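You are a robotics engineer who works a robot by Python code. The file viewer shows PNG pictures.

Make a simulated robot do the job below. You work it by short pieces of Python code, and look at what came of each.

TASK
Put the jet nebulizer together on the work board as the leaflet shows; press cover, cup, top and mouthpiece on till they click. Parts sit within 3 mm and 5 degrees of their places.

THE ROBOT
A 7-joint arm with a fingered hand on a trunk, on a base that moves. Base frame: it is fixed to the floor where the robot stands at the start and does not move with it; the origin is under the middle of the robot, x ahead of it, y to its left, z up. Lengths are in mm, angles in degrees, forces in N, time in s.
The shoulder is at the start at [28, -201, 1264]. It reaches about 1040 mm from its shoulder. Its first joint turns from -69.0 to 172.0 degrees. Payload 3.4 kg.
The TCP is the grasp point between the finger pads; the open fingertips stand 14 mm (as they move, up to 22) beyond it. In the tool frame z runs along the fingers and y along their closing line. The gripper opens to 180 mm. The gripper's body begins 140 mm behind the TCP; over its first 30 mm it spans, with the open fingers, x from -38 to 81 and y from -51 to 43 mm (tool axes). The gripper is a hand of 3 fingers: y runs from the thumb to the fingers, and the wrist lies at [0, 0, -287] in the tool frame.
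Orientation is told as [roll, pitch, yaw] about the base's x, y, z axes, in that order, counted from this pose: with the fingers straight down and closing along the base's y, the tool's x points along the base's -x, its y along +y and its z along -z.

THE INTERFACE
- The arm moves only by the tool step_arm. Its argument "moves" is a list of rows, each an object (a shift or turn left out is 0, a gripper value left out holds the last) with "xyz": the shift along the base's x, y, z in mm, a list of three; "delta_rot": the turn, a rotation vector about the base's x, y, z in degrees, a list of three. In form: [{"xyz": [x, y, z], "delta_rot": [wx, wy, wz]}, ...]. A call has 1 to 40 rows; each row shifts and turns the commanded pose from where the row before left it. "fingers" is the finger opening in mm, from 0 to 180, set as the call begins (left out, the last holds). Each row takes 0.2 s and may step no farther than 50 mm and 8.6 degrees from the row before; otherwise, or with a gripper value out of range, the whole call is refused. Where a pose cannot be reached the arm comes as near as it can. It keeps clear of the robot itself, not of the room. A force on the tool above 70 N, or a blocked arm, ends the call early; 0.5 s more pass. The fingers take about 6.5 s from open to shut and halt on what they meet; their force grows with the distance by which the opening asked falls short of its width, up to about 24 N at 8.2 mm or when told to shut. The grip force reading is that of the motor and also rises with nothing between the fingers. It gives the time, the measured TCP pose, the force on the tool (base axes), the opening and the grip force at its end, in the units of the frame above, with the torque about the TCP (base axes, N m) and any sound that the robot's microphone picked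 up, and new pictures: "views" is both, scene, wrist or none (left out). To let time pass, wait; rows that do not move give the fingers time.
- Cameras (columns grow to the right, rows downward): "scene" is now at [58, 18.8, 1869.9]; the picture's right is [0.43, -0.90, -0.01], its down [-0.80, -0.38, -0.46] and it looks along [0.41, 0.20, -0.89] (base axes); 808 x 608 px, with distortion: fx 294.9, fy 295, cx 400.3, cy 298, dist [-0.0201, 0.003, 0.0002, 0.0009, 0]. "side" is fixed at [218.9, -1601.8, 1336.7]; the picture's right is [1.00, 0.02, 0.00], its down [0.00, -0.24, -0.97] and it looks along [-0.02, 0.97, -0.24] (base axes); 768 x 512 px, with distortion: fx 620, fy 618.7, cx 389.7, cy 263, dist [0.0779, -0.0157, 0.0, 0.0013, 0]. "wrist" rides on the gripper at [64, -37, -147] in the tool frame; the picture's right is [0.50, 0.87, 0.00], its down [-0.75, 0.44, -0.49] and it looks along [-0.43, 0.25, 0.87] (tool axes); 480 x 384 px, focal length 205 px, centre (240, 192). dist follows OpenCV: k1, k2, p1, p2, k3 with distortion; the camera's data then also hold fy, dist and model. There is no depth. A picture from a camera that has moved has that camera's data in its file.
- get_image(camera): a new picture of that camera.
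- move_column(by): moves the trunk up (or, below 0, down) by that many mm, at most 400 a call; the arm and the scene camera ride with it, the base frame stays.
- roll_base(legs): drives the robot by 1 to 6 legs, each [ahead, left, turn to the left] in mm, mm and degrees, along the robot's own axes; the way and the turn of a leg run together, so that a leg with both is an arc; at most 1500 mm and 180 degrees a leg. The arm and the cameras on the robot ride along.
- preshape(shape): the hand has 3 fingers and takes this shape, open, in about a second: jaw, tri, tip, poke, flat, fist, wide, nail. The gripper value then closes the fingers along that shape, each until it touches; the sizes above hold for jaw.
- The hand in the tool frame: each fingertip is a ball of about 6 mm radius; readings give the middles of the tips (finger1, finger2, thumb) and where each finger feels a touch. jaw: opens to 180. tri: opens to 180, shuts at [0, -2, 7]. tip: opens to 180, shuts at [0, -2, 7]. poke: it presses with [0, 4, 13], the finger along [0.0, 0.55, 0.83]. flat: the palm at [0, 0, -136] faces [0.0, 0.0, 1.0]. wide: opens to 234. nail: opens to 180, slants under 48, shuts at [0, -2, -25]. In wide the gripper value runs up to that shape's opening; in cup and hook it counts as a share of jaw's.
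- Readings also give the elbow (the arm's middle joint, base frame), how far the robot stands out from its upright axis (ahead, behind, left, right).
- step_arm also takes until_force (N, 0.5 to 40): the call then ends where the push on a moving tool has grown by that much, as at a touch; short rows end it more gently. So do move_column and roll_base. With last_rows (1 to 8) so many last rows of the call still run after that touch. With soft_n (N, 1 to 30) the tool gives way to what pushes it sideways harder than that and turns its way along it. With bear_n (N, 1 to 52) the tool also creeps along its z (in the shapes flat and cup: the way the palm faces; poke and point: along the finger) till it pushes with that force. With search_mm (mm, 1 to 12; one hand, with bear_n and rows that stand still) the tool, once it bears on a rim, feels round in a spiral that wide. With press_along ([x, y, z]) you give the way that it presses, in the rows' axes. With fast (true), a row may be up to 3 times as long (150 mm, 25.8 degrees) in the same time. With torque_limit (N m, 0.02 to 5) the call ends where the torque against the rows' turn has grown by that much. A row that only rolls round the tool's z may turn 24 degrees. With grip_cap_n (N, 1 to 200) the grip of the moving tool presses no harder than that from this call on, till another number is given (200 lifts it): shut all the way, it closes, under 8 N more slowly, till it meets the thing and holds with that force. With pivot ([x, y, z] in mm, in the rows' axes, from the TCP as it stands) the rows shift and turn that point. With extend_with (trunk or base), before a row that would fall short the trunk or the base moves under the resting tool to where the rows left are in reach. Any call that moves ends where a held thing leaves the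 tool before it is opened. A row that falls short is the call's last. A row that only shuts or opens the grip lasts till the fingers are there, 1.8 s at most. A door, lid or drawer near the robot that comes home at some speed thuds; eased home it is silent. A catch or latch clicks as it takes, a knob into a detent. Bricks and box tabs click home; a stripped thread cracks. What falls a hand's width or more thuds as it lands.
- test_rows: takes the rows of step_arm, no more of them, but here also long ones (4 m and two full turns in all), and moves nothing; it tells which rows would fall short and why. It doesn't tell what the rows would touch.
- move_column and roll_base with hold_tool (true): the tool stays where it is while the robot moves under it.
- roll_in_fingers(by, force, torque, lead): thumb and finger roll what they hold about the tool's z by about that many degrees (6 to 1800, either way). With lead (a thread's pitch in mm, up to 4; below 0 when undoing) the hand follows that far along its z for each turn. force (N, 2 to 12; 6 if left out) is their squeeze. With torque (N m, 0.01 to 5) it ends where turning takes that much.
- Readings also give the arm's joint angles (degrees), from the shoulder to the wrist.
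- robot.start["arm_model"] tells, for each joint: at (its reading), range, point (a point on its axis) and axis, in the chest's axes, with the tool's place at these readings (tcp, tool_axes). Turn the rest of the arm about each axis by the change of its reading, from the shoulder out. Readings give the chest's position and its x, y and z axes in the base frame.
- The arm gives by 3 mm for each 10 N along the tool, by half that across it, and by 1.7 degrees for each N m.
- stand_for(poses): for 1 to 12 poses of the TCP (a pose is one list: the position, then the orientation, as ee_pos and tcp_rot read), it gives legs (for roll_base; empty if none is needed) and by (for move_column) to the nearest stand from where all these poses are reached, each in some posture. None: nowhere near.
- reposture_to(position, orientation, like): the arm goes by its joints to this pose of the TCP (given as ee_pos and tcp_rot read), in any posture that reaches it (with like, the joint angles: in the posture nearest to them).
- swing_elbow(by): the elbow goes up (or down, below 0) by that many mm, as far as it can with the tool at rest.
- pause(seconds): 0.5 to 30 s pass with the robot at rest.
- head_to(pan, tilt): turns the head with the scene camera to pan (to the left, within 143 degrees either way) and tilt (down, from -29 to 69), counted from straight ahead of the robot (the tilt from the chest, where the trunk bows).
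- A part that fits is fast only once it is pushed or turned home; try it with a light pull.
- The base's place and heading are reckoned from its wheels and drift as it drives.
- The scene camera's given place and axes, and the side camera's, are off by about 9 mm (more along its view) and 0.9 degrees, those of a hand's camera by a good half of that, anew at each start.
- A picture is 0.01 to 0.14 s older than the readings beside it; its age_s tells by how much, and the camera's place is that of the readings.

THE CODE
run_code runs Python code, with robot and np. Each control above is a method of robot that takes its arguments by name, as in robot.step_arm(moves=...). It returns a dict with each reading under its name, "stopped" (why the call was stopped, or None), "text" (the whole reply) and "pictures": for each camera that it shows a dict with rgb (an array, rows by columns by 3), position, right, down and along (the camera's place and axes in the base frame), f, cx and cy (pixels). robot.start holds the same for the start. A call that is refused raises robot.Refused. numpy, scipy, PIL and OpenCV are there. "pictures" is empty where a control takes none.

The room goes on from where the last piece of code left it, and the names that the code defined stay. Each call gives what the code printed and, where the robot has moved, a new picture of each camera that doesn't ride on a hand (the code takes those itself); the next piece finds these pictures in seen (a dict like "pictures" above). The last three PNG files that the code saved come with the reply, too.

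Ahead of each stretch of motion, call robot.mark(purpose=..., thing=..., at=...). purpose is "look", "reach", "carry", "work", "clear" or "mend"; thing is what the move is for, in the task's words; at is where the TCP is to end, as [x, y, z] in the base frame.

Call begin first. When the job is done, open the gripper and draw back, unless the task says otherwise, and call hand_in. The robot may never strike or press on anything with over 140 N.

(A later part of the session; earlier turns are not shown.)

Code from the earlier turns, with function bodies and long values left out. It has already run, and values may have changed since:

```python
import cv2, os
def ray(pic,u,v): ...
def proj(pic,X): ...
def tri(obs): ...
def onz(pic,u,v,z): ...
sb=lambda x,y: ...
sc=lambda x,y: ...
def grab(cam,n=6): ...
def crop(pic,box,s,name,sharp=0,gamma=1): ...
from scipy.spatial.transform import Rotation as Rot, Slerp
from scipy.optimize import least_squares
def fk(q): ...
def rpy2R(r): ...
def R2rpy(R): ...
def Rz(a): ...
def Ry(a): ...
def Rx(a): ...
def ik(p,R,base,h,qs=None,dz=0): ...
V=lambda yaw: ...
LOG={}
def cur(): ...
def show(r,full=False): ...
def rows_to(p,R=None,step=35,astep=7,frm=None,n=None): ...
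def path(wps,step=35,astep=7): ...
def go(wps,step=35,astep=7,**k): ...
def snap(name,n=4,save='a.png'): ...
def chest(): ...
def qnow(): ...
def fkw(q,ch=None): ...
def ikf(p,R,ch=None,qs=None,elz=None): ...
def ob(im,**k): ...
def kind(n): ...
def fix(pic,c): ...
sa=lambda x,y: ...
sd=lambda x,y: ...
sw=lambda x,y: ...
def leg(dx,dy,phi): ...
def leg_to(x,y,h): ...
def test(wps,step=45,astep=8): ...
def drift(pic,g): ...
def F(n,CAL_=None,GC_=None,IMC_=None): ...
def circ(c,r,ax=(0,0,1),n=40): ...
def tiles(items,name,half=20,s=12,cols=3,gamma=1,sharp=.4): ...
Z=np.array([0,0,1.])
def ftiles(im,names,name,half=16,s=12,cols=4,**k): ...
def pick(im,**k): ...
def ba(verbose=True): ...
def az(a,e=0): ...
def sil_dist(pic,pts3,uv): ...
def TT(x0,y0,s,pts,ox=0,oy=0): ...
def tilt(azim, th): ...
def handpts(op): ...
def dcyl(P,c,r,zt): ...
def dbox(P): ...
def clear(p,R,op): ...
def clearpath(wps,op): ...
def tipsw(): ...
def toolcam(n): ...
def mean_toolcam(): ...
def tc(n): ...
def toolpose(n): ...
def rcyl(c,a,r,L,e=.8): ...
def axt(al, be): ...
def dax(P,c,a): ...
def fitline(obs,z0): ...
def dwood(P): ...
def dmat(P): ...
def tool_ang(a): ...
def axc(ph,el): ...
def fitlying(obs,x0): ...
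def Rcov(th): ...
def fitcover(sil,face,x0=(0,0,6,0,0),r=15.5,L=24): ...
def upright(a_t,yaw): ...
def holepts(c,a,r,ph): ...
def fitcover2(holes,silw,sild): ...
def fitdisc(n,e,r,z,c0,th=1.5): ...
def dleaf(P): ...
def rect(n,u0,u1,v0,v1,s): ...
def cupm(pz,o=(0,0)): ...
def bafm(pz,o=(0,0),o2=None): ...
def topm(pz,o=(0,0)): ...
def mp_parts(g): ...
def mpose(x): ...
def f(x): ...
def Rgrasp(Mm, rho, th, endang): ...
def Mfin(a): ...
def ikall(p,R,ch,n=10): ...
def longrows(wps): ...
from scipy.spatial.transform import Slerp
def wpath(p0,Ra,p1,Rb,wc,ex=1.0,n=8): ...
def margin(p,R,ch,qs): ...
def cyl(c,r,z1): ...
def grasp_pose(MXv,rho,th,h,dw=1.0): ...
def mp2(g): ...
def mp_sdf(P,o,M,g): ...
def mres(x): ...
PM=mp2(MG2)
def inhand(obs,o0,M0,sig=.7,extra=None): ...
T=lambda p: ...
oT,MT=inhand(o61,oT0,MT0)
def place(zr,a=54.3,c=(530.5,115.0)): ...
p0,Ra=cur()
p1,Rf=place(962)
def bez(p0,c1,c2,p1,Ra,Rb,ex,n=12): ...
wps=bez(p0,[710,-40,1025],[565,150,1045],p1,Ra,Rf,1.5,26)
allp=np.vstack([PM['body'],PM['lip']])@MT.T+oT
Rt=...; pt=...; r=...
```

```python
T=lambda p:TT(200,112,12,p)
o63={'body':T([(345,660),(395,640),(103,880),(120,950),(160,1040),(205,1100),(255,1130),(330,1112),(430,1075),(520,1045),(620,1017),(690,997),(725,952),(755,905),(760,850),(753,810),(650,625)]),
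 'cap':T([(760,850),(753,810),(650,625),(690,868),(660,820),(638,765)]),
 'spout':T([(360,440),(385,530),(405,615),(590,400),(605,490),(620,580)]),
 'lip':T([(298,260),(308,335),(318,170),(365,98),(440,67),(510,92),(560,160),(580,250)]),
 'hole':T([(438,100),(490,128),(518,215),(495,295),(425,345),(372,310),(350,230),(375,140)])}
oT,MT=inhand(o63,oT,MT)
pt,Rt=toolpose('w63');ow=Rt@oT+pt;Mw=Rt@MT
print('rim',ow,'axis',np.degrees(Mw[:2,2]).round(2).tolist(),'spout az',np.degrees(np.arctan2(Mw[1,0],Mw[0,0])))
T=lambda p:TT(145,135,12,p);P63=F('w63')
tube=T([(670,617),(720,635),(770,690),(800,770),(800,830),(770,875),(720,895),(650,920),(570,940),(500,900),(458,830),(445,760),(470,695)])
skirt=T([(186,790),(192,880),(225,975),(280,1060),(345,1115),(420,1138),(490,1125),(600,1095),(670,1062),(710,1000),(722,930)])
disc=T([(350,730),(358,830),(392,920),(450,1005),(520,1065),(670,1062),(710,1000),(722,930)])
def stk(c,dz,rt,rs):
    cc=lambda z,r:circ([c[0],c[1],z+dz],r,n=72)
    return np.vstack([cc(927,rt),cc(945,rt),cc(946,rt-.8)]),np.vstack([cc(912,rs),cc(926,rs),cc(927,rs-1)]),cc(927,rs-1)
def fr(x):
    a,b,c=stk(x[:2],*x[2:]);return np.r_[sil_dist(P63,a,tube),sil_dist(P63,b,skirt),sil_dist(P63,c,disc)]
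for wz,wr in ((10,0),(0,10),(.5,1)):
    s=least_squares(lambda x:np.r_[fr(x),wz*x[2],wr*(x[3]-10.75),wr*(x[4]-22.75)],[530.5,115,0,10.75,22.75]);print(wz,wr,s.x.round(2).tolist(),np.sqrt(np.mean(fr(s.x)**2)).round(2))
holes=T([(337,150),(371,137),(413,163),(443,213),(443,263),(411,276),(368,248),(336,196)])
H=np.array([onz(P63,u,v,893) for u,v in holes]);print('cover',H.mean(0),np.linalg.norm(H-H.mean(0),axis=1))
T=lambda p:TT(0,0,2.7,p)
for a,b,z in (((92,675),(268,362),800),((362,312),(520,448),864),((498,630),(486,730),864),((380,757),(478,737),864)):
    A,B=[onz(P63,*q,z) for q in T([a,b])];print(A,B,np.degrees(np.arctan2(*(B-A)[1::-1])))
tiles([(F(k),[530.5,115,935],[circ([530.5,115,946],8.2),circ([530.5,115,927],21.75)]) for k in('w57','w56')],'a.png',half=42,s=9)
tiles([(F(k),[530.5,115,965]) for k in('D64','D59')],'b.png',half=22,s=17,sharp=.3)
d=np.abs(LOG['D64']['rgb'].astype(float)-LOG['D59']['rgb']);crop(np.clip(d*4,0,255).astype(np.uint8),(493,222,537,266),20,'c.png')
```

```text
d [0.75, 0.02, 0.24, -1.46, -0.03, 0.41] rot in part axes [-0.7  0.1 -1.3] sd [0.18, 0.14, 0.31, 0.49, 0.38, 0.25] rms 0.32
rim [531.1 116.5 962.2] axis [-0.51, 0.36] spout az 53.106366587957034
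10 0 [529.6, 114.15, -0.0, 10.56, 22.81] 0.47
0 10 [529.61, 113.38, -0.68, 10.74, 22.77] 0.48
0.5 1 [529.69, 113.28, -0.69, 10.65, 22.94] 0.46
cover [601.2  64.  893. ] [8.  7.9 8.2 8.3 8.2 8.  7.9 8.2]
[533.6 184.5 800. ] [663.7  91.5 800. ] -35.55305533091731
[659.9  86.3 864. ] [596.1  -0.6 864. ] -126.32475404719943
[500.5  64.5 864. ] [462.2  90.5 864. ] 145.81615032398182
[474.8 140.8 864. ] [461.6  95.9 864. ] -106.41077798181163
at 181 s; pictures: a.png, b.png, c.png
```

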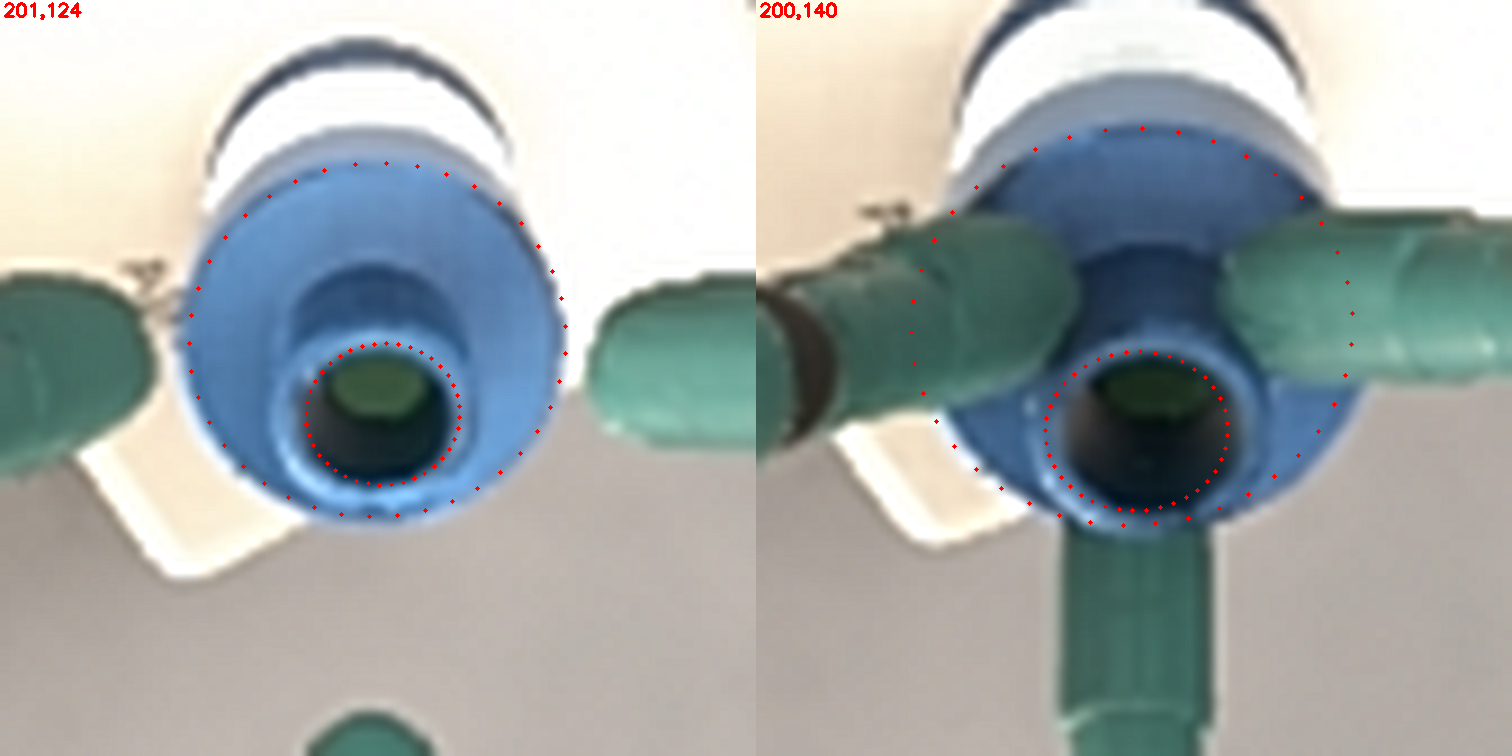

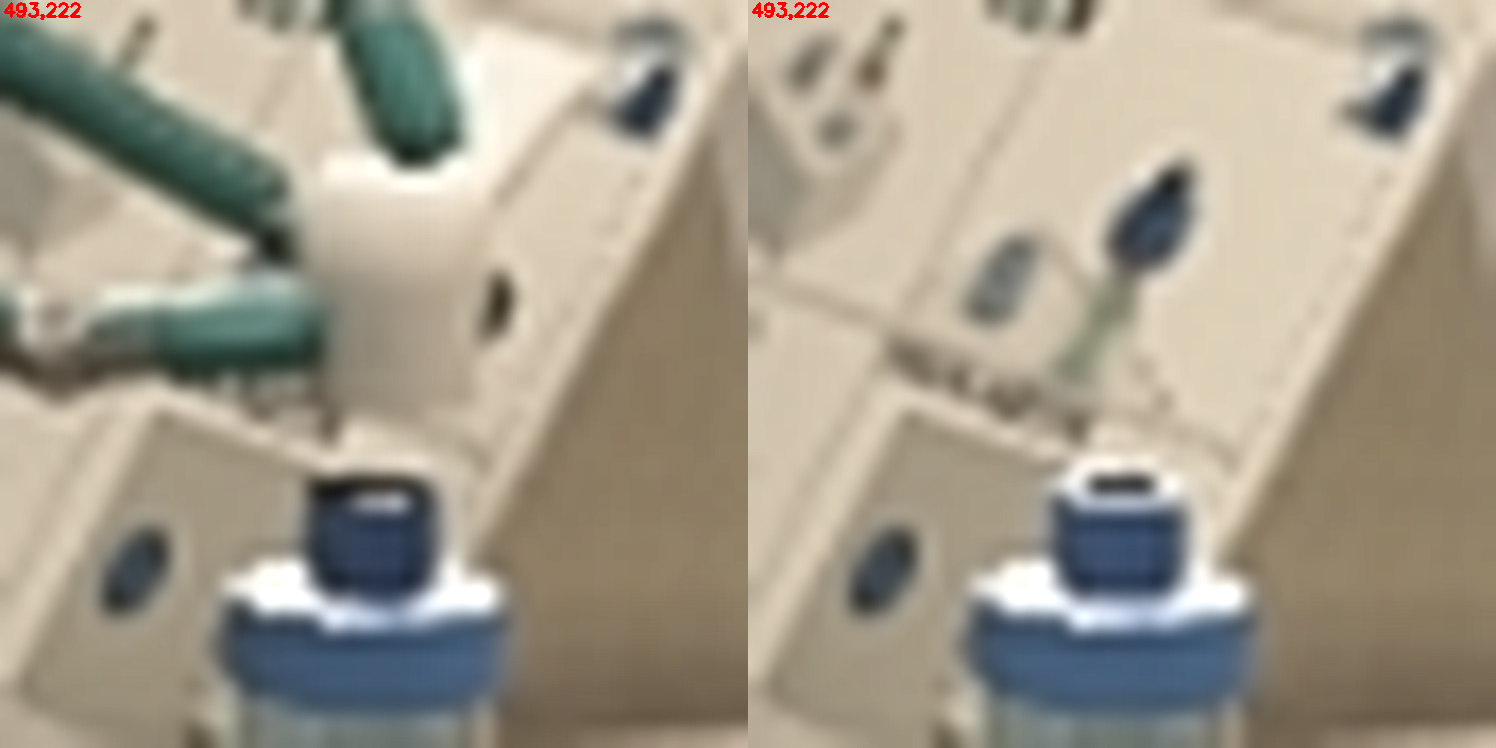

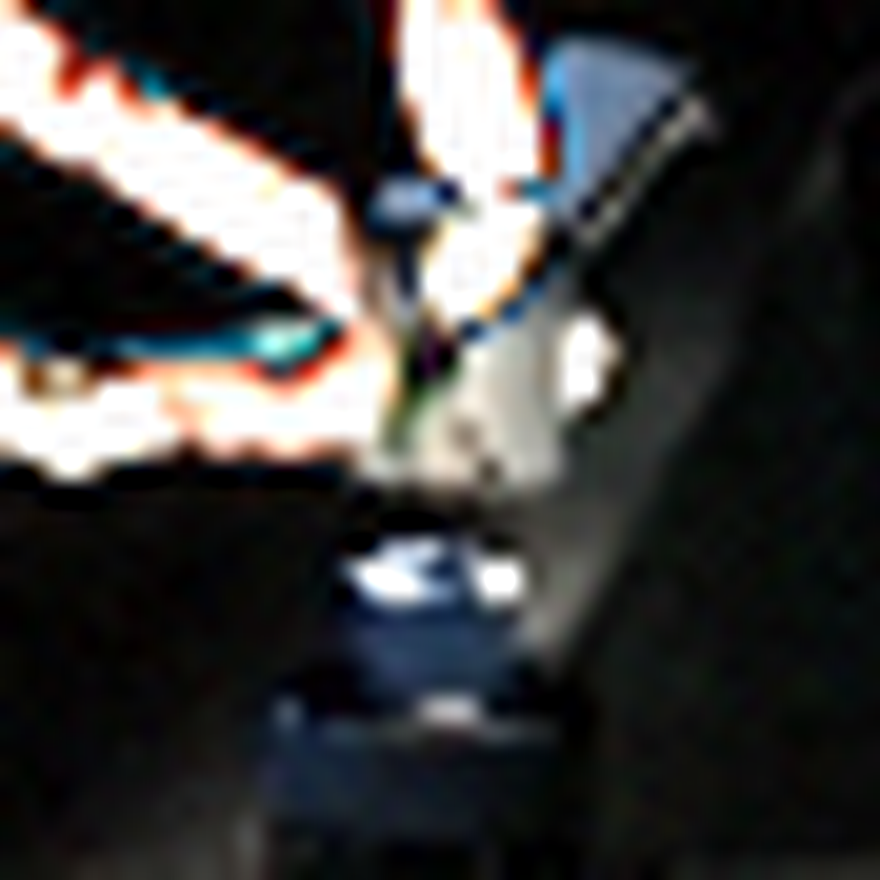

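```python
p2,R2=place(949.5,54.3,(529.6,114.6))
d=p2-pt;dR=R2@Rt.T;p0,Ra=cur();print(d,np.degrees(Rot.from_matrix(dR).as_rotvec()))
wps=[(p0+d,dR@Ra,4)]
if test(wps+[(p0+d-25*Z,None)]):
    r=go(wps,until_force=3)
    snap('w64',8,None);LOG['D65']=grab('side',12)
    pt,Rt=toolpose('w64');pp=[(p@MT.T+oT)@Rt.T+pt for k,p in PM.items() if k in('rim','cap','hole')]
    ow=Rt@oT+pt;print(pt,ow)
    under=[circ([ow[0],ow[1],946],10),circ([ow[0],ow[1],927],21.8),circ([ow[0],ow[1],912],22.8)]
    tiles([(F('w64'),[222,178],pp+under)],'a.png',half=62,s=9,sharp=0)
    tiles([(F('D65'),[530.5,115,955],pp+under),(F('D65'),[530.5,115,955])],'b.png',half=22,s=17)
```

```text
[ -1.3  -2.1 -12.7] [0.4 0.5 1.2]
every row is in reach
time_s: 182.0 | ee_pos: [526.2, 117.4, 974.9] | tcp_rot: [67.3, 56.7, -166.8] | ft_force: [0.0, 0.1, -0.2] | torque: [-0.05, 0.01, -0.03] | finger_gap: 33.4 | finger_force: 9.6 | fingertips: [[18.4, 9.3, 5.6], [-19.0, 10.0, 6.8], [0.4, -20.6, 7.4]] | touch: [[14.5, 6.4, 6.6], [-17.1, 7.1, 7.2], [-2.2, -17.7, 8.0]] | joint angles: [70.3, 46.7, -127.8, 77.9, -84.2, 113.9, 66.4] | elbow: [545.6, 217.4, 1315.6] | joints allow a turn about the tool's z of: [100.0, -230.0]
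[527.5 118.8 976.1] [530.9 114.7 950.7]
at 182 s; pictures: scene, side, a.png, b.png
```

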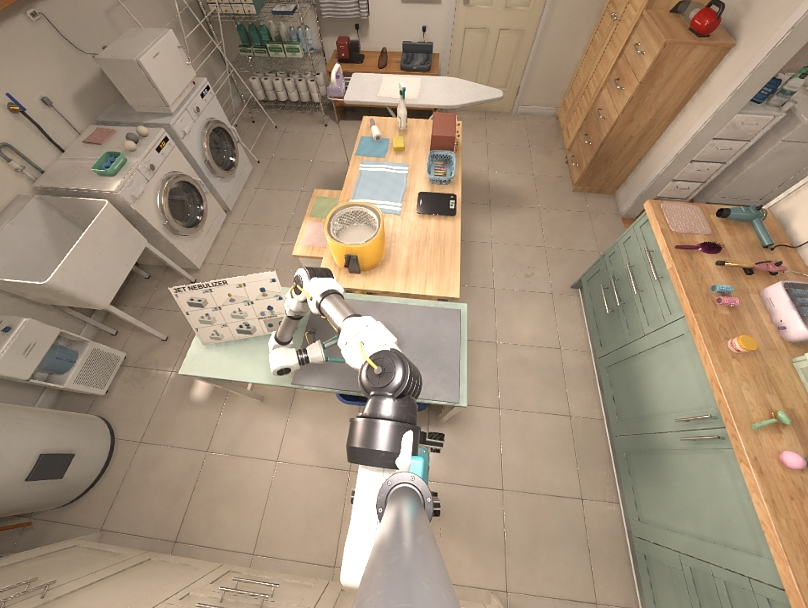

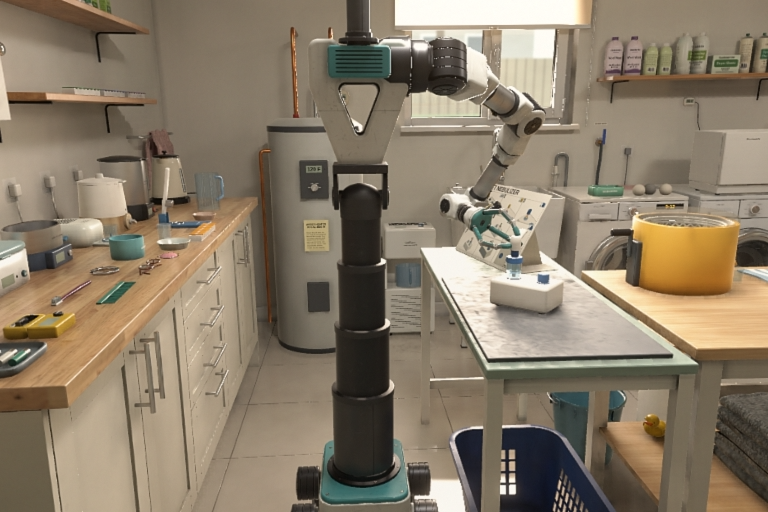

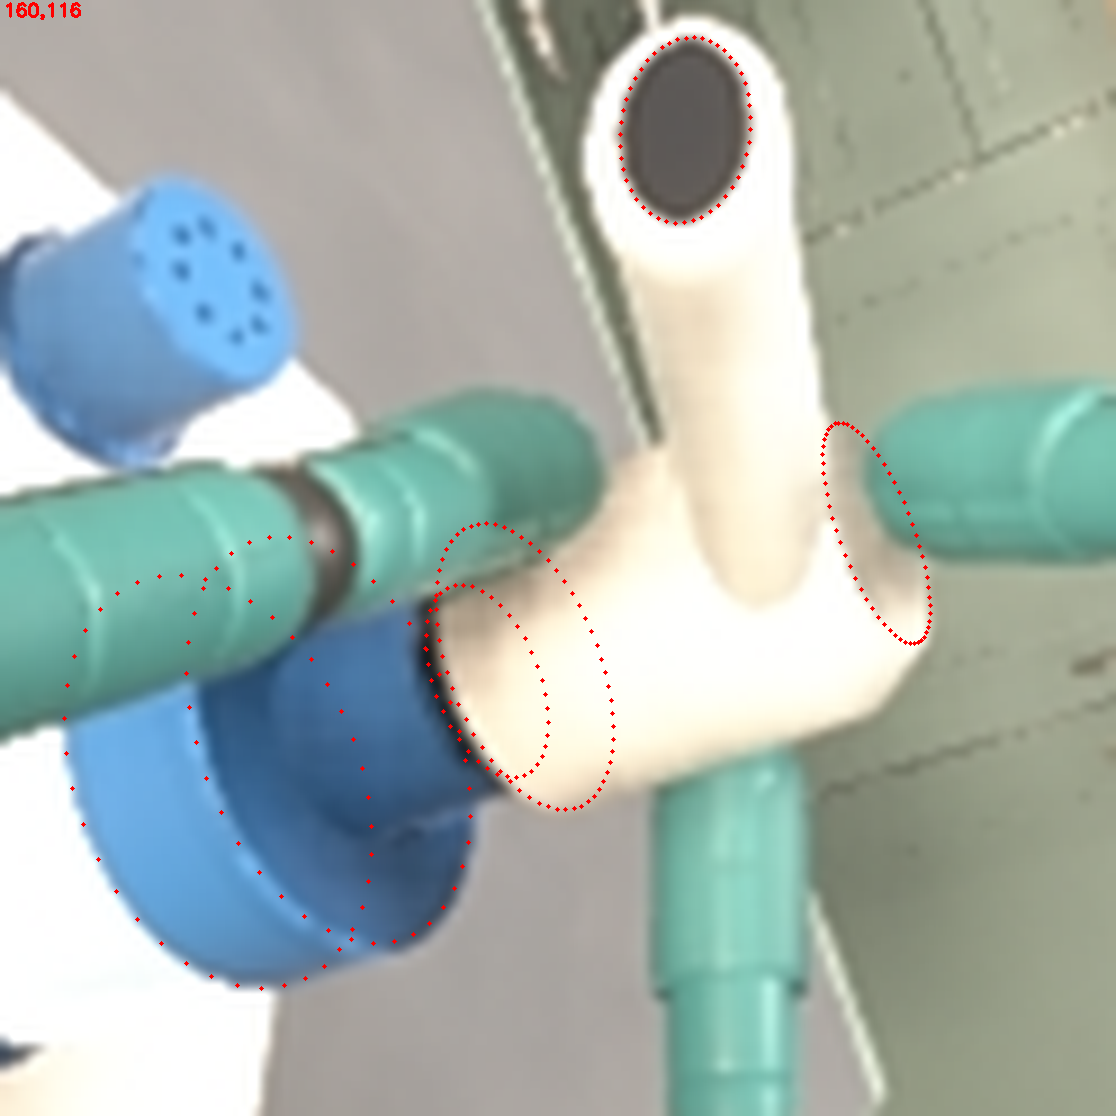

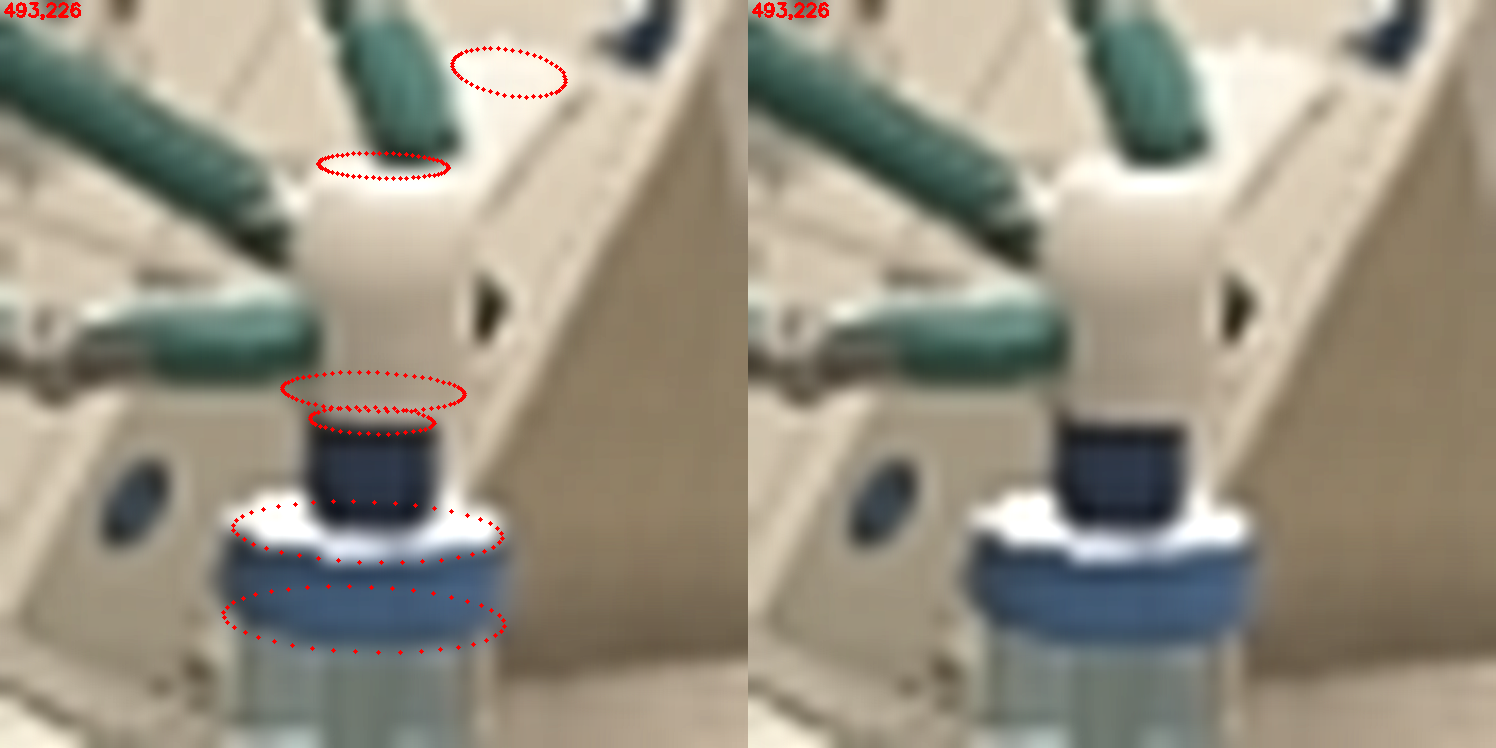

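```python
robot.mark(purpose='work',thing='mouthpiece',at=[526,118,952])
r=robot.step_arm(moves=[{'xyz':[-.3,0,-1.5]}]+[{'xyz':[0,0,-1.5]}]*15,until_force=3.5);show(r)
def look(wn,dn):
    global pt,Rt
    snap(wn,8,None);LOG[dn]=grab('side',12)
    pt,Rt=toolpose(wn);pp=[(p@MT.T+oT)@Rt.T+pt for k,p in PM.items() if k in('rim','cap','hole')]
    ow=Rt@oT+pt;print(pt,ow)
    under=[circ([ow[0],ow[1],927],21.8),circ([ow[0],ow[1],912],22.8)]
    tiles([(F(wn),[226,178],pp+under)],'a.png',half=62,s=9,sharp=0)
    tiles([(F(dn),[530.5,115,945],pp+under),(F(dn),[530.5,115,945])],'b.png',half=22,s=17)
look('w65','D66')
```

```text
time_s: 183.7 | ee_pos: [526.3, 116.4, 970.9] | tcp_rot: [67.3, 56.7, -166.8] | ft_force: [-0.3, -0.3, 2.4] | torque: [0.01, -0.01, 0.04] | finger_gap: 33.3 | finger_force: 10.1 | fingertips: [[17.5, 10.2, 5.9], [-19.0, 10.0, 6.8], [-0.4, -21.6, 6.1]] | touch: [[14.6, 8.0, 6.4], [-17.3, 7.0, 7.1], [-2.7, -18.1, 6.9]] | joint angles: [69.8, 46.3, -127.7, 77.3, -84.3, 113.6, 66.4] | elbow: [542.7, 216.4, 1314.1] | joints allow a turn about the tool's z of: [100.0, -230.0] | stopped in row 6: the force on the tool changed by as much as was asked; the commanded pose now lies on the row's line, as far along as the tool got
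[525.8 118.1 972.5] [529.3 114.1 947.1]
at 184 s; pictures: scene, side, a.png, b.png
```

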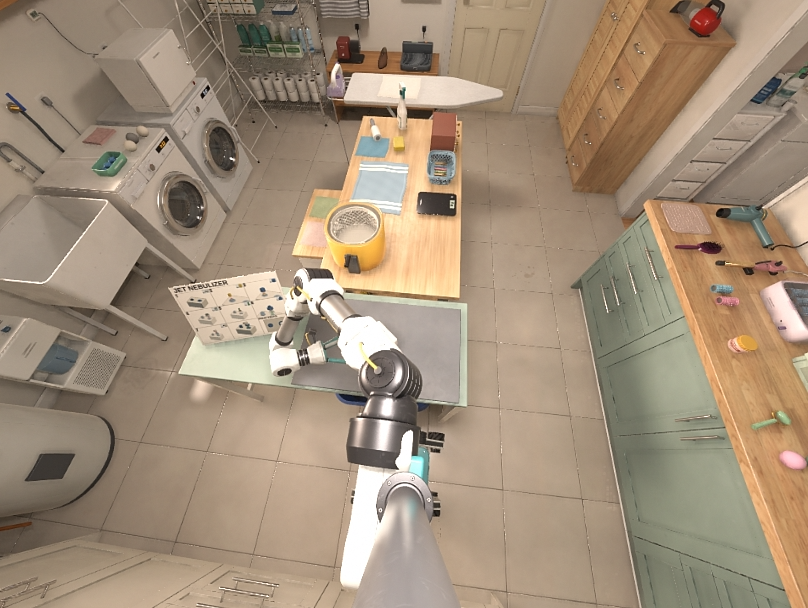

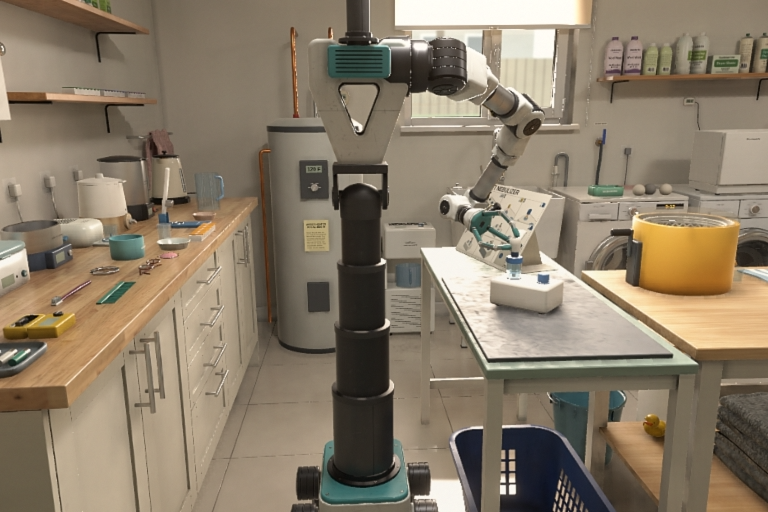

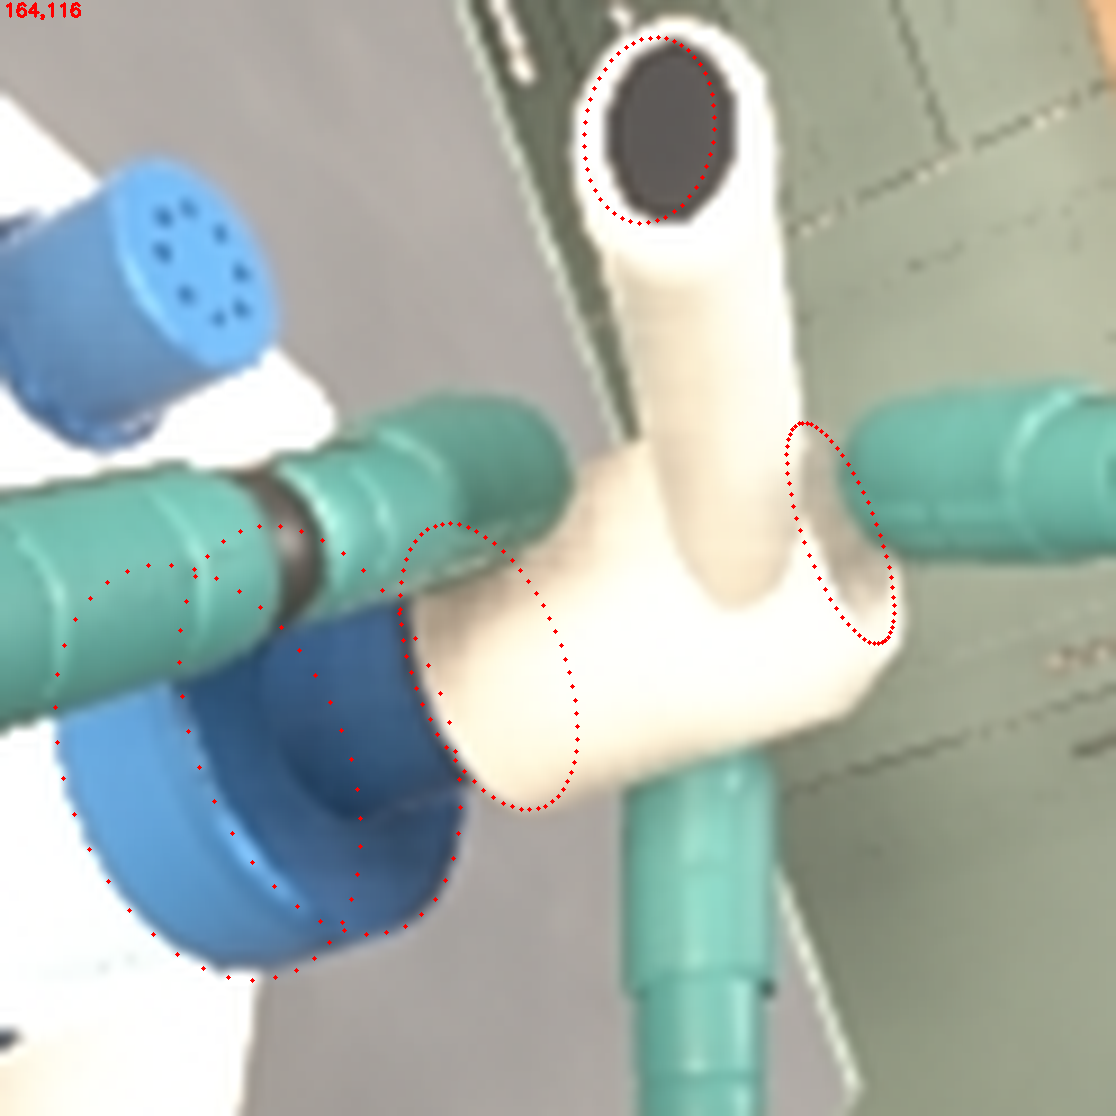

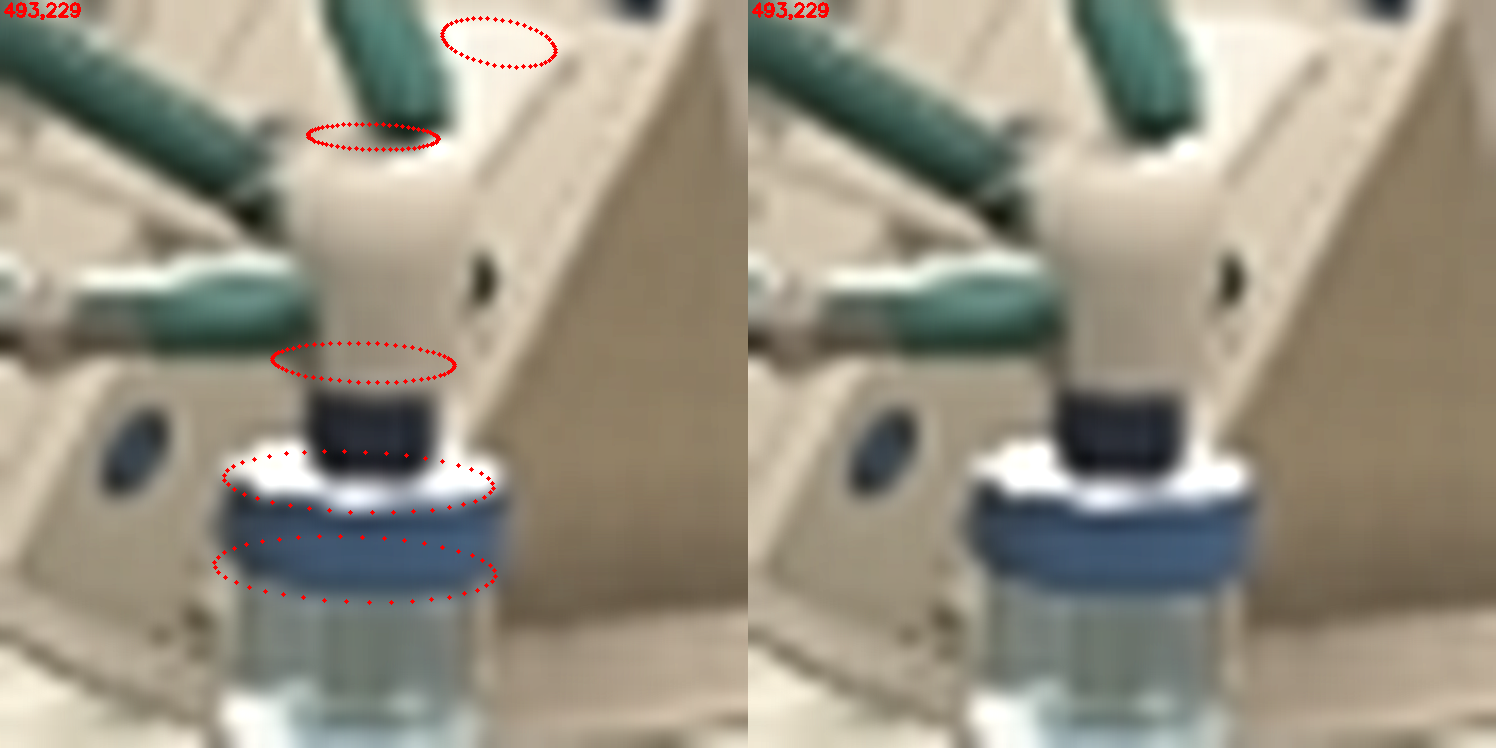

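```python
g=robot.get_image(camera='wrist');print(g.keys());print(g['text'][:600])
snap('w65b',16,None)
def flow(a,b,box,mask=None):
    A=cv2.cvtColor(LOG[a]['rgb'],cv2.COLOR_RGB2GRAY).astype(np.float32);B=cv2.cvtColor(LOG[b]['rgb'],cv2.COLOR_RGB2GRAY).astype(np.float32)
    x0,y0,x1,y1=box;W=np.array([[1,0,x0],[0,1,y0]],np.float32)
    cc,W=cv2.findTransformECC(A[y0:y1,x0:x1],B,W,cv2.MOTION_TRANSLATION,(3,200,1e-7),None,3);return (W[:,2]-[x0,y0]).round(2).tolist()
print('hole',flow('w64','w65b',(227,119,246,143)))
crop(LOG['w65b'],(164,150,274,230),13,'a.png',0,1)
crop(LOG['w64'],(164,150,274,230),13,'b.png',0,1)
```

```text
dict_keys(['stopped', 'text', 'taken', 'pictures'])
taken
hole [2.45, 0.11]
at 184 s; pictures: a.png, b.png
```

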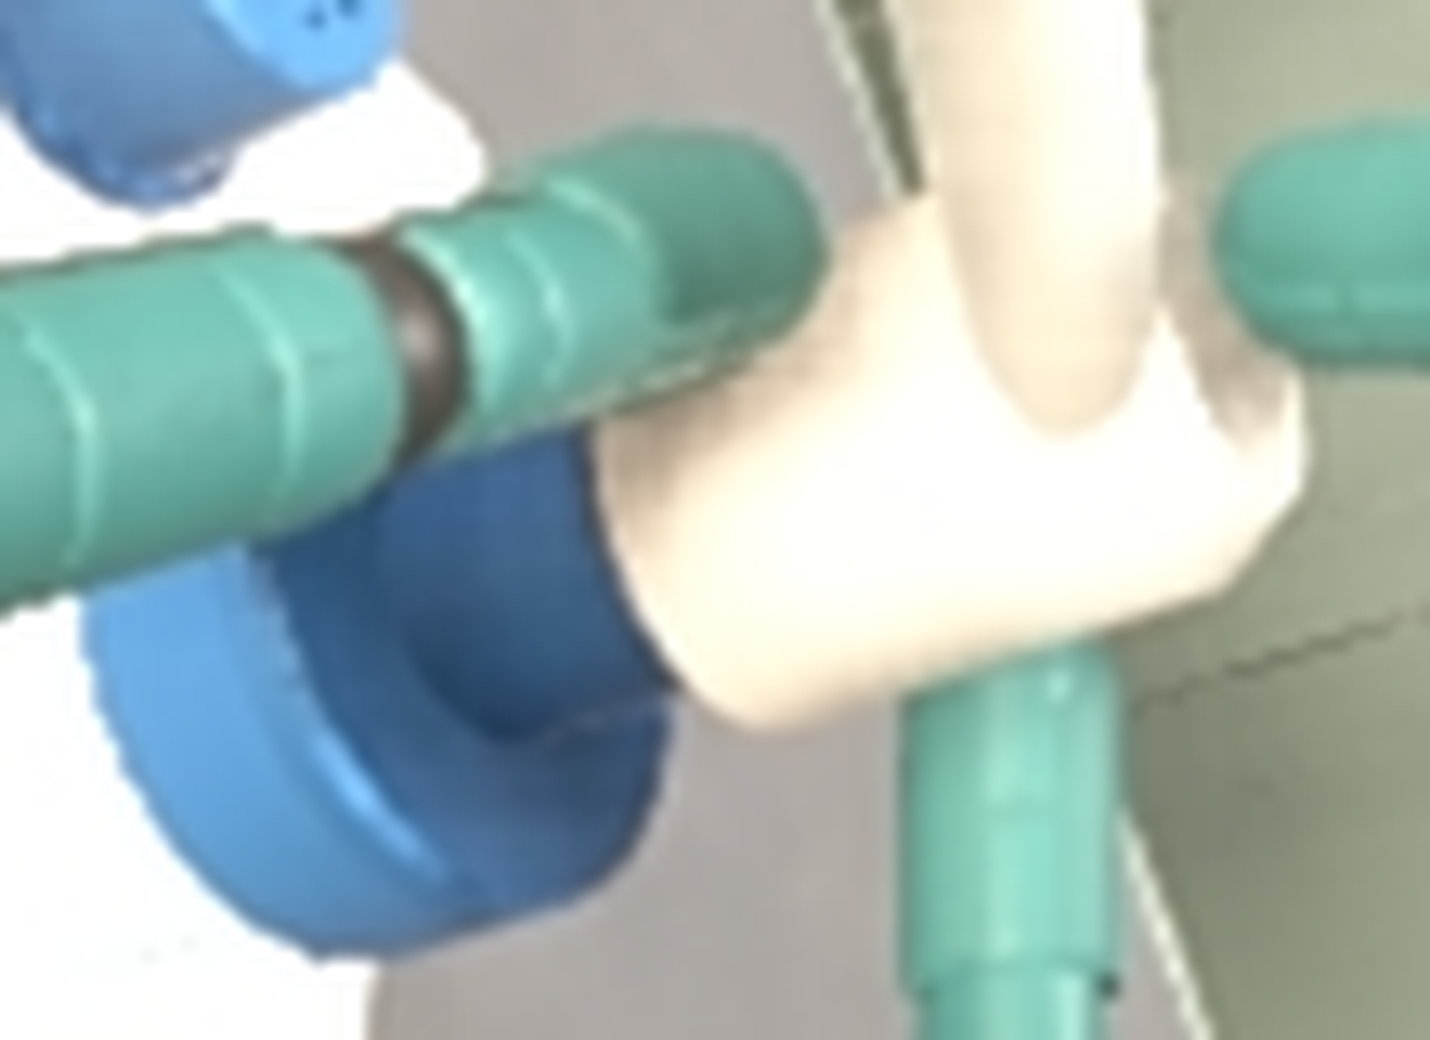

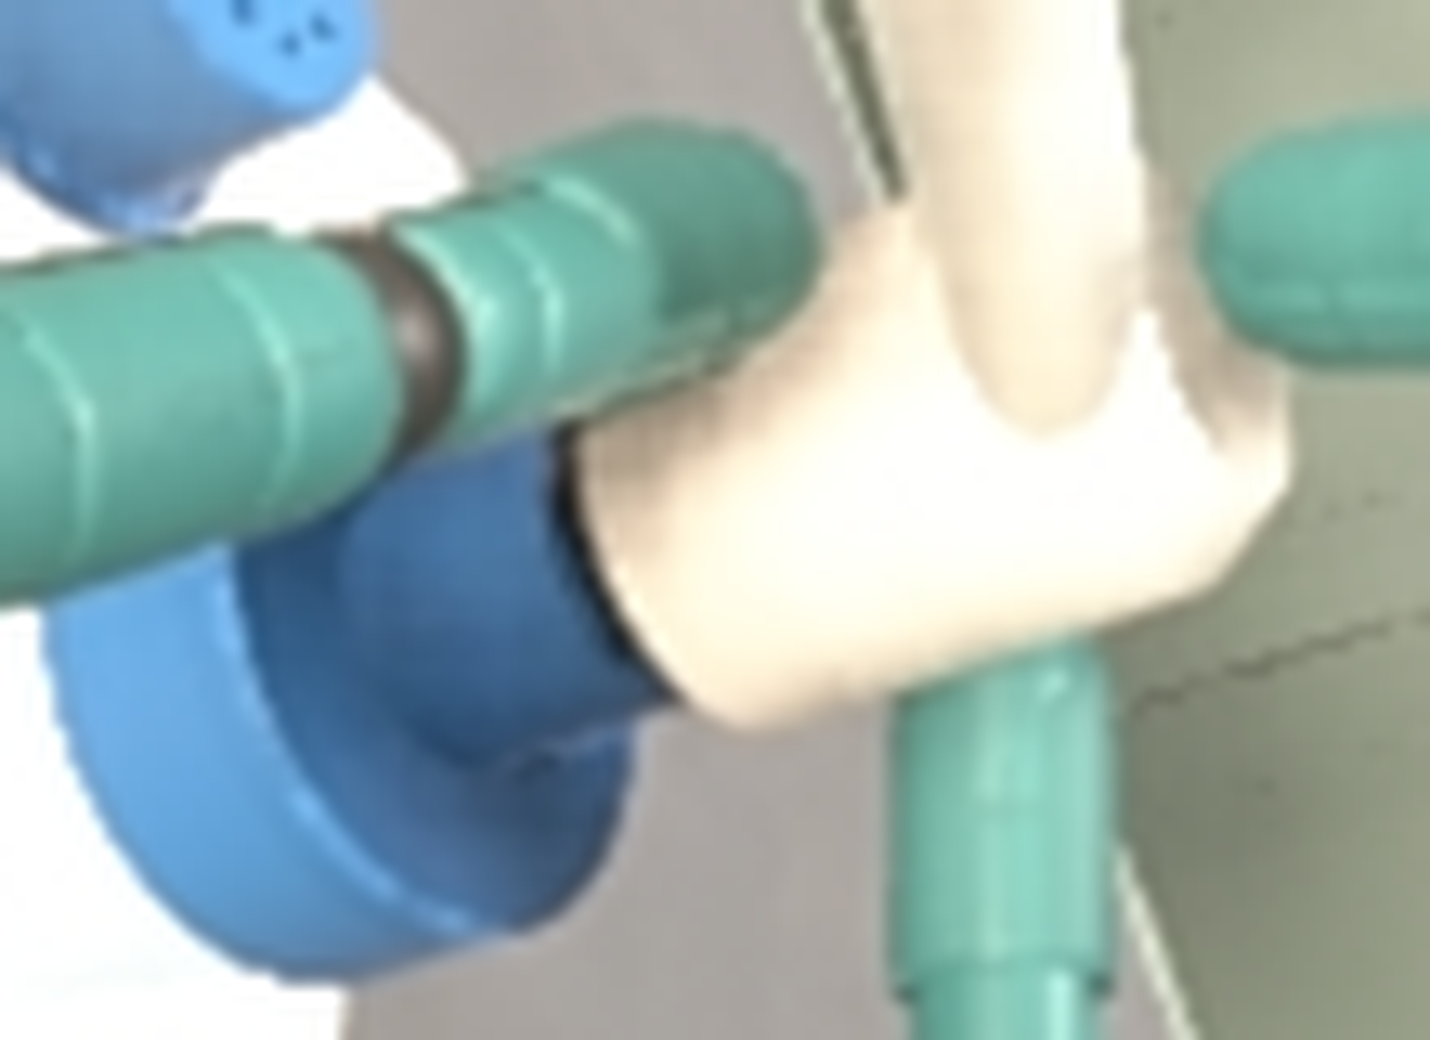

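```python
def stk2(c,g):
    rt,rs,zs,zd=g;cc=lambda z,r:circ([c[0],c[1],z],r,n=72)
    return {'tube':np.vstack([cc(zd,rt),cc(945,rt),cc(946,rt-.8)]),'skirt':np.vstack([cc(zs,rs),cc(zd-1,rs),cc(zd,rs-1)]),'disc':cc(zd,rs-1),'top':cc(945.7,rt-.5)}
T=lambda p:TT(145,135,12,p)
SO={'w63':{'tube':tube,'skirt':skirt,'disc':disc,'top':T([(638,670),(645,740),(675,805),(715,858)])}}
T=lambda p:TT(164,150,13,p)
SO['w64']={'tube':T([(660,708),(580,730),(510,752),(450,750),(390,700),(350,630),(338,560)]),'skirt':T([(43,620),(55,720),(90,820),(150,910),(230,968),(310,986),(400,968),(500,940),(575,903),(620,830),(636,750)]),'disc':T([(222,570),(240,670),(285,770),(350,858),(430,918),(575,903),(620,830),(636,750)]),'top':T([(550,450),(553,510),(575,580),(612,645)])}
SO['w65b']={'tube':T([(660,692),(590,712),(530,735),(480,725),(420,670),(385,600),(375,540)]),'skirt':T([(80,620),(100,720),(140,810),(200,890),(270,943),(350,962),(430,948),(520,920),(600,880),(650,810),(672,730)]),'disc':T([(260,565),(280,655),(325,750),(385,835),(460,893),(600,880),(650,810),(672,730)])}
sn=list(SO)
def fr2(x):
    out=[]
    for i,n in enumerate(sn):
        P=stk2(x[4+2*i:6+2*i],x[:4]);out+=[sil_dist(F(n),P[k],uv) for k,uv in SO[n].items()]
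    return np.concatenate(out)
s=least_squares(fr2,[10.7,22.8,912,927]+[530,115]*3,loss='soft_l1',f_scale=.5);SG=s.x[:4];print(s.x.round(2).tolist(),np.sqrt(np.mean(s.fun**2)))
T2=lambda p:TT(164,116,9,p)
o65={'body':np.vstack([T([(850,222),(915,196),(597,450),(607,530),(640,615),(690,690),(765,733),(850,708),(950,675),(1060,637),(1160,607),(1222,586),(1265,532),(1302,485),(1307,430),(1297,375)])]),
 'cap':T([(1307,430),(1297,375),(1235,445),(1200,390),(1175,330)]),
 'spout':np.vstack([T([(898,30),(915,110),(932,180),(1147,30),(1158,120)]),T2([(612,280),(787,260)])]),
 'lip':T2([(572,160),(582,215),(585,95),(622,40),(678,17),(730,35),(765,85),(778,150)]),
 'hole':T2([(677,39),(718,62),(737,128),(718,190),(667,224),(624,198),(606,135),(627,68)])}
oT5,MT5=inhand(o65,oT,MT)
for i,(n,a,b) in enumerate((('w63',oT,MT),('w64',oT,MT),('w65b',oT5,MT5))):
    p_,R_=toolpose(n);ow=R_@a+p_;Mw=R_@b;c=F(n)['position']
    print(n,'rim',ow,'stack',s.x[4+2*i:6+2*i],'tilt',np.degrees(Mw[:2,2]),'az',np.degrees(np.arctan2(Mw[1,0],Mw[0,0])).round(1))
k=(946-c[2])/(ow[2]-c[2]);print('scale',k,c+k*(ow-c))
```

```text
[10.57, 23.02, 912.91, 928.12, 529.68, 115.04, 530.71, 115.79, 530.09, 115.35] 0.37419660262399146
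d [0.53, 0.73, 0.02, 0.74, -0.17, 0.48] rot in part axes [ 0.3 -0.7  0.4] sd [0.17, 0.13, 0.27, 0.2, 0.33, 0.13] rms 0.23
w63 rim [531.1 116.5 962.2] stack [529.7 115. ] tilt [-0.5  0.4] az 53.1
w64 rim [530.9 114.7 950.7] stack [530.7 115.8] tilt [0.1 0.1] az 54.1
w65b rim [529.1 113.9 947.9] stack [530.1 115.4] tilt [-0.2 -0.8] az 54.6
scale 1.0214638380394003 [529.5 110.5 946. ]
at 184 s; pictures: none, as the robot has not moved
```

```python
r=robot.step_arm(moves=[{'xyz':[.3,.8,.2]}]*2+[{'xyz':[0,.6,0]}]*4+[{},{},{}],until_force=3);show(r)
oT,MT=oT5,MT5
look('w66','D67');print('hole',flow('w64','w66',(227,119,246,143)))
crop(LOG['w66'],(164,150,274,230),13,'a.png',0,1)
```

```text
time_s: 185.6 | ee_pos: [527.7, 121.2, 972.4] | tcp_rot: [67.2, 56.7, -166.7] | ft_force: [0.3, 0.4, 0.1] | mean force: [-0.07, -0.03, 0.16] | torque: [0.0, 0.0, 0.03] | finger_gap: 33.3 | finger_force: 10.1 | fingertips: [[17.9, 8.9, 6.0], [-19.0, 10.0, 6.8], [-0.4, -21.6, 6.1]] | touch: [[14.0, 8.5, 5.9], [-16.3, 7.6, 7.2], [-2.3, -17.9, 7.7]] | joint angles: [70.0, 46.1, -127.6, 76.7, -84.3, 113.8, 65.7] | elbow: [543.4, 217.2, 1314.3] | joints allow a turn about the tool's z of: [110.0, -230.0]
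[527.4 122.2 971.6] [530.6 117.9 947.1]
hole [0.41, 0.3]
at 186 s; pictures: scene, side, b.png, a.png
```

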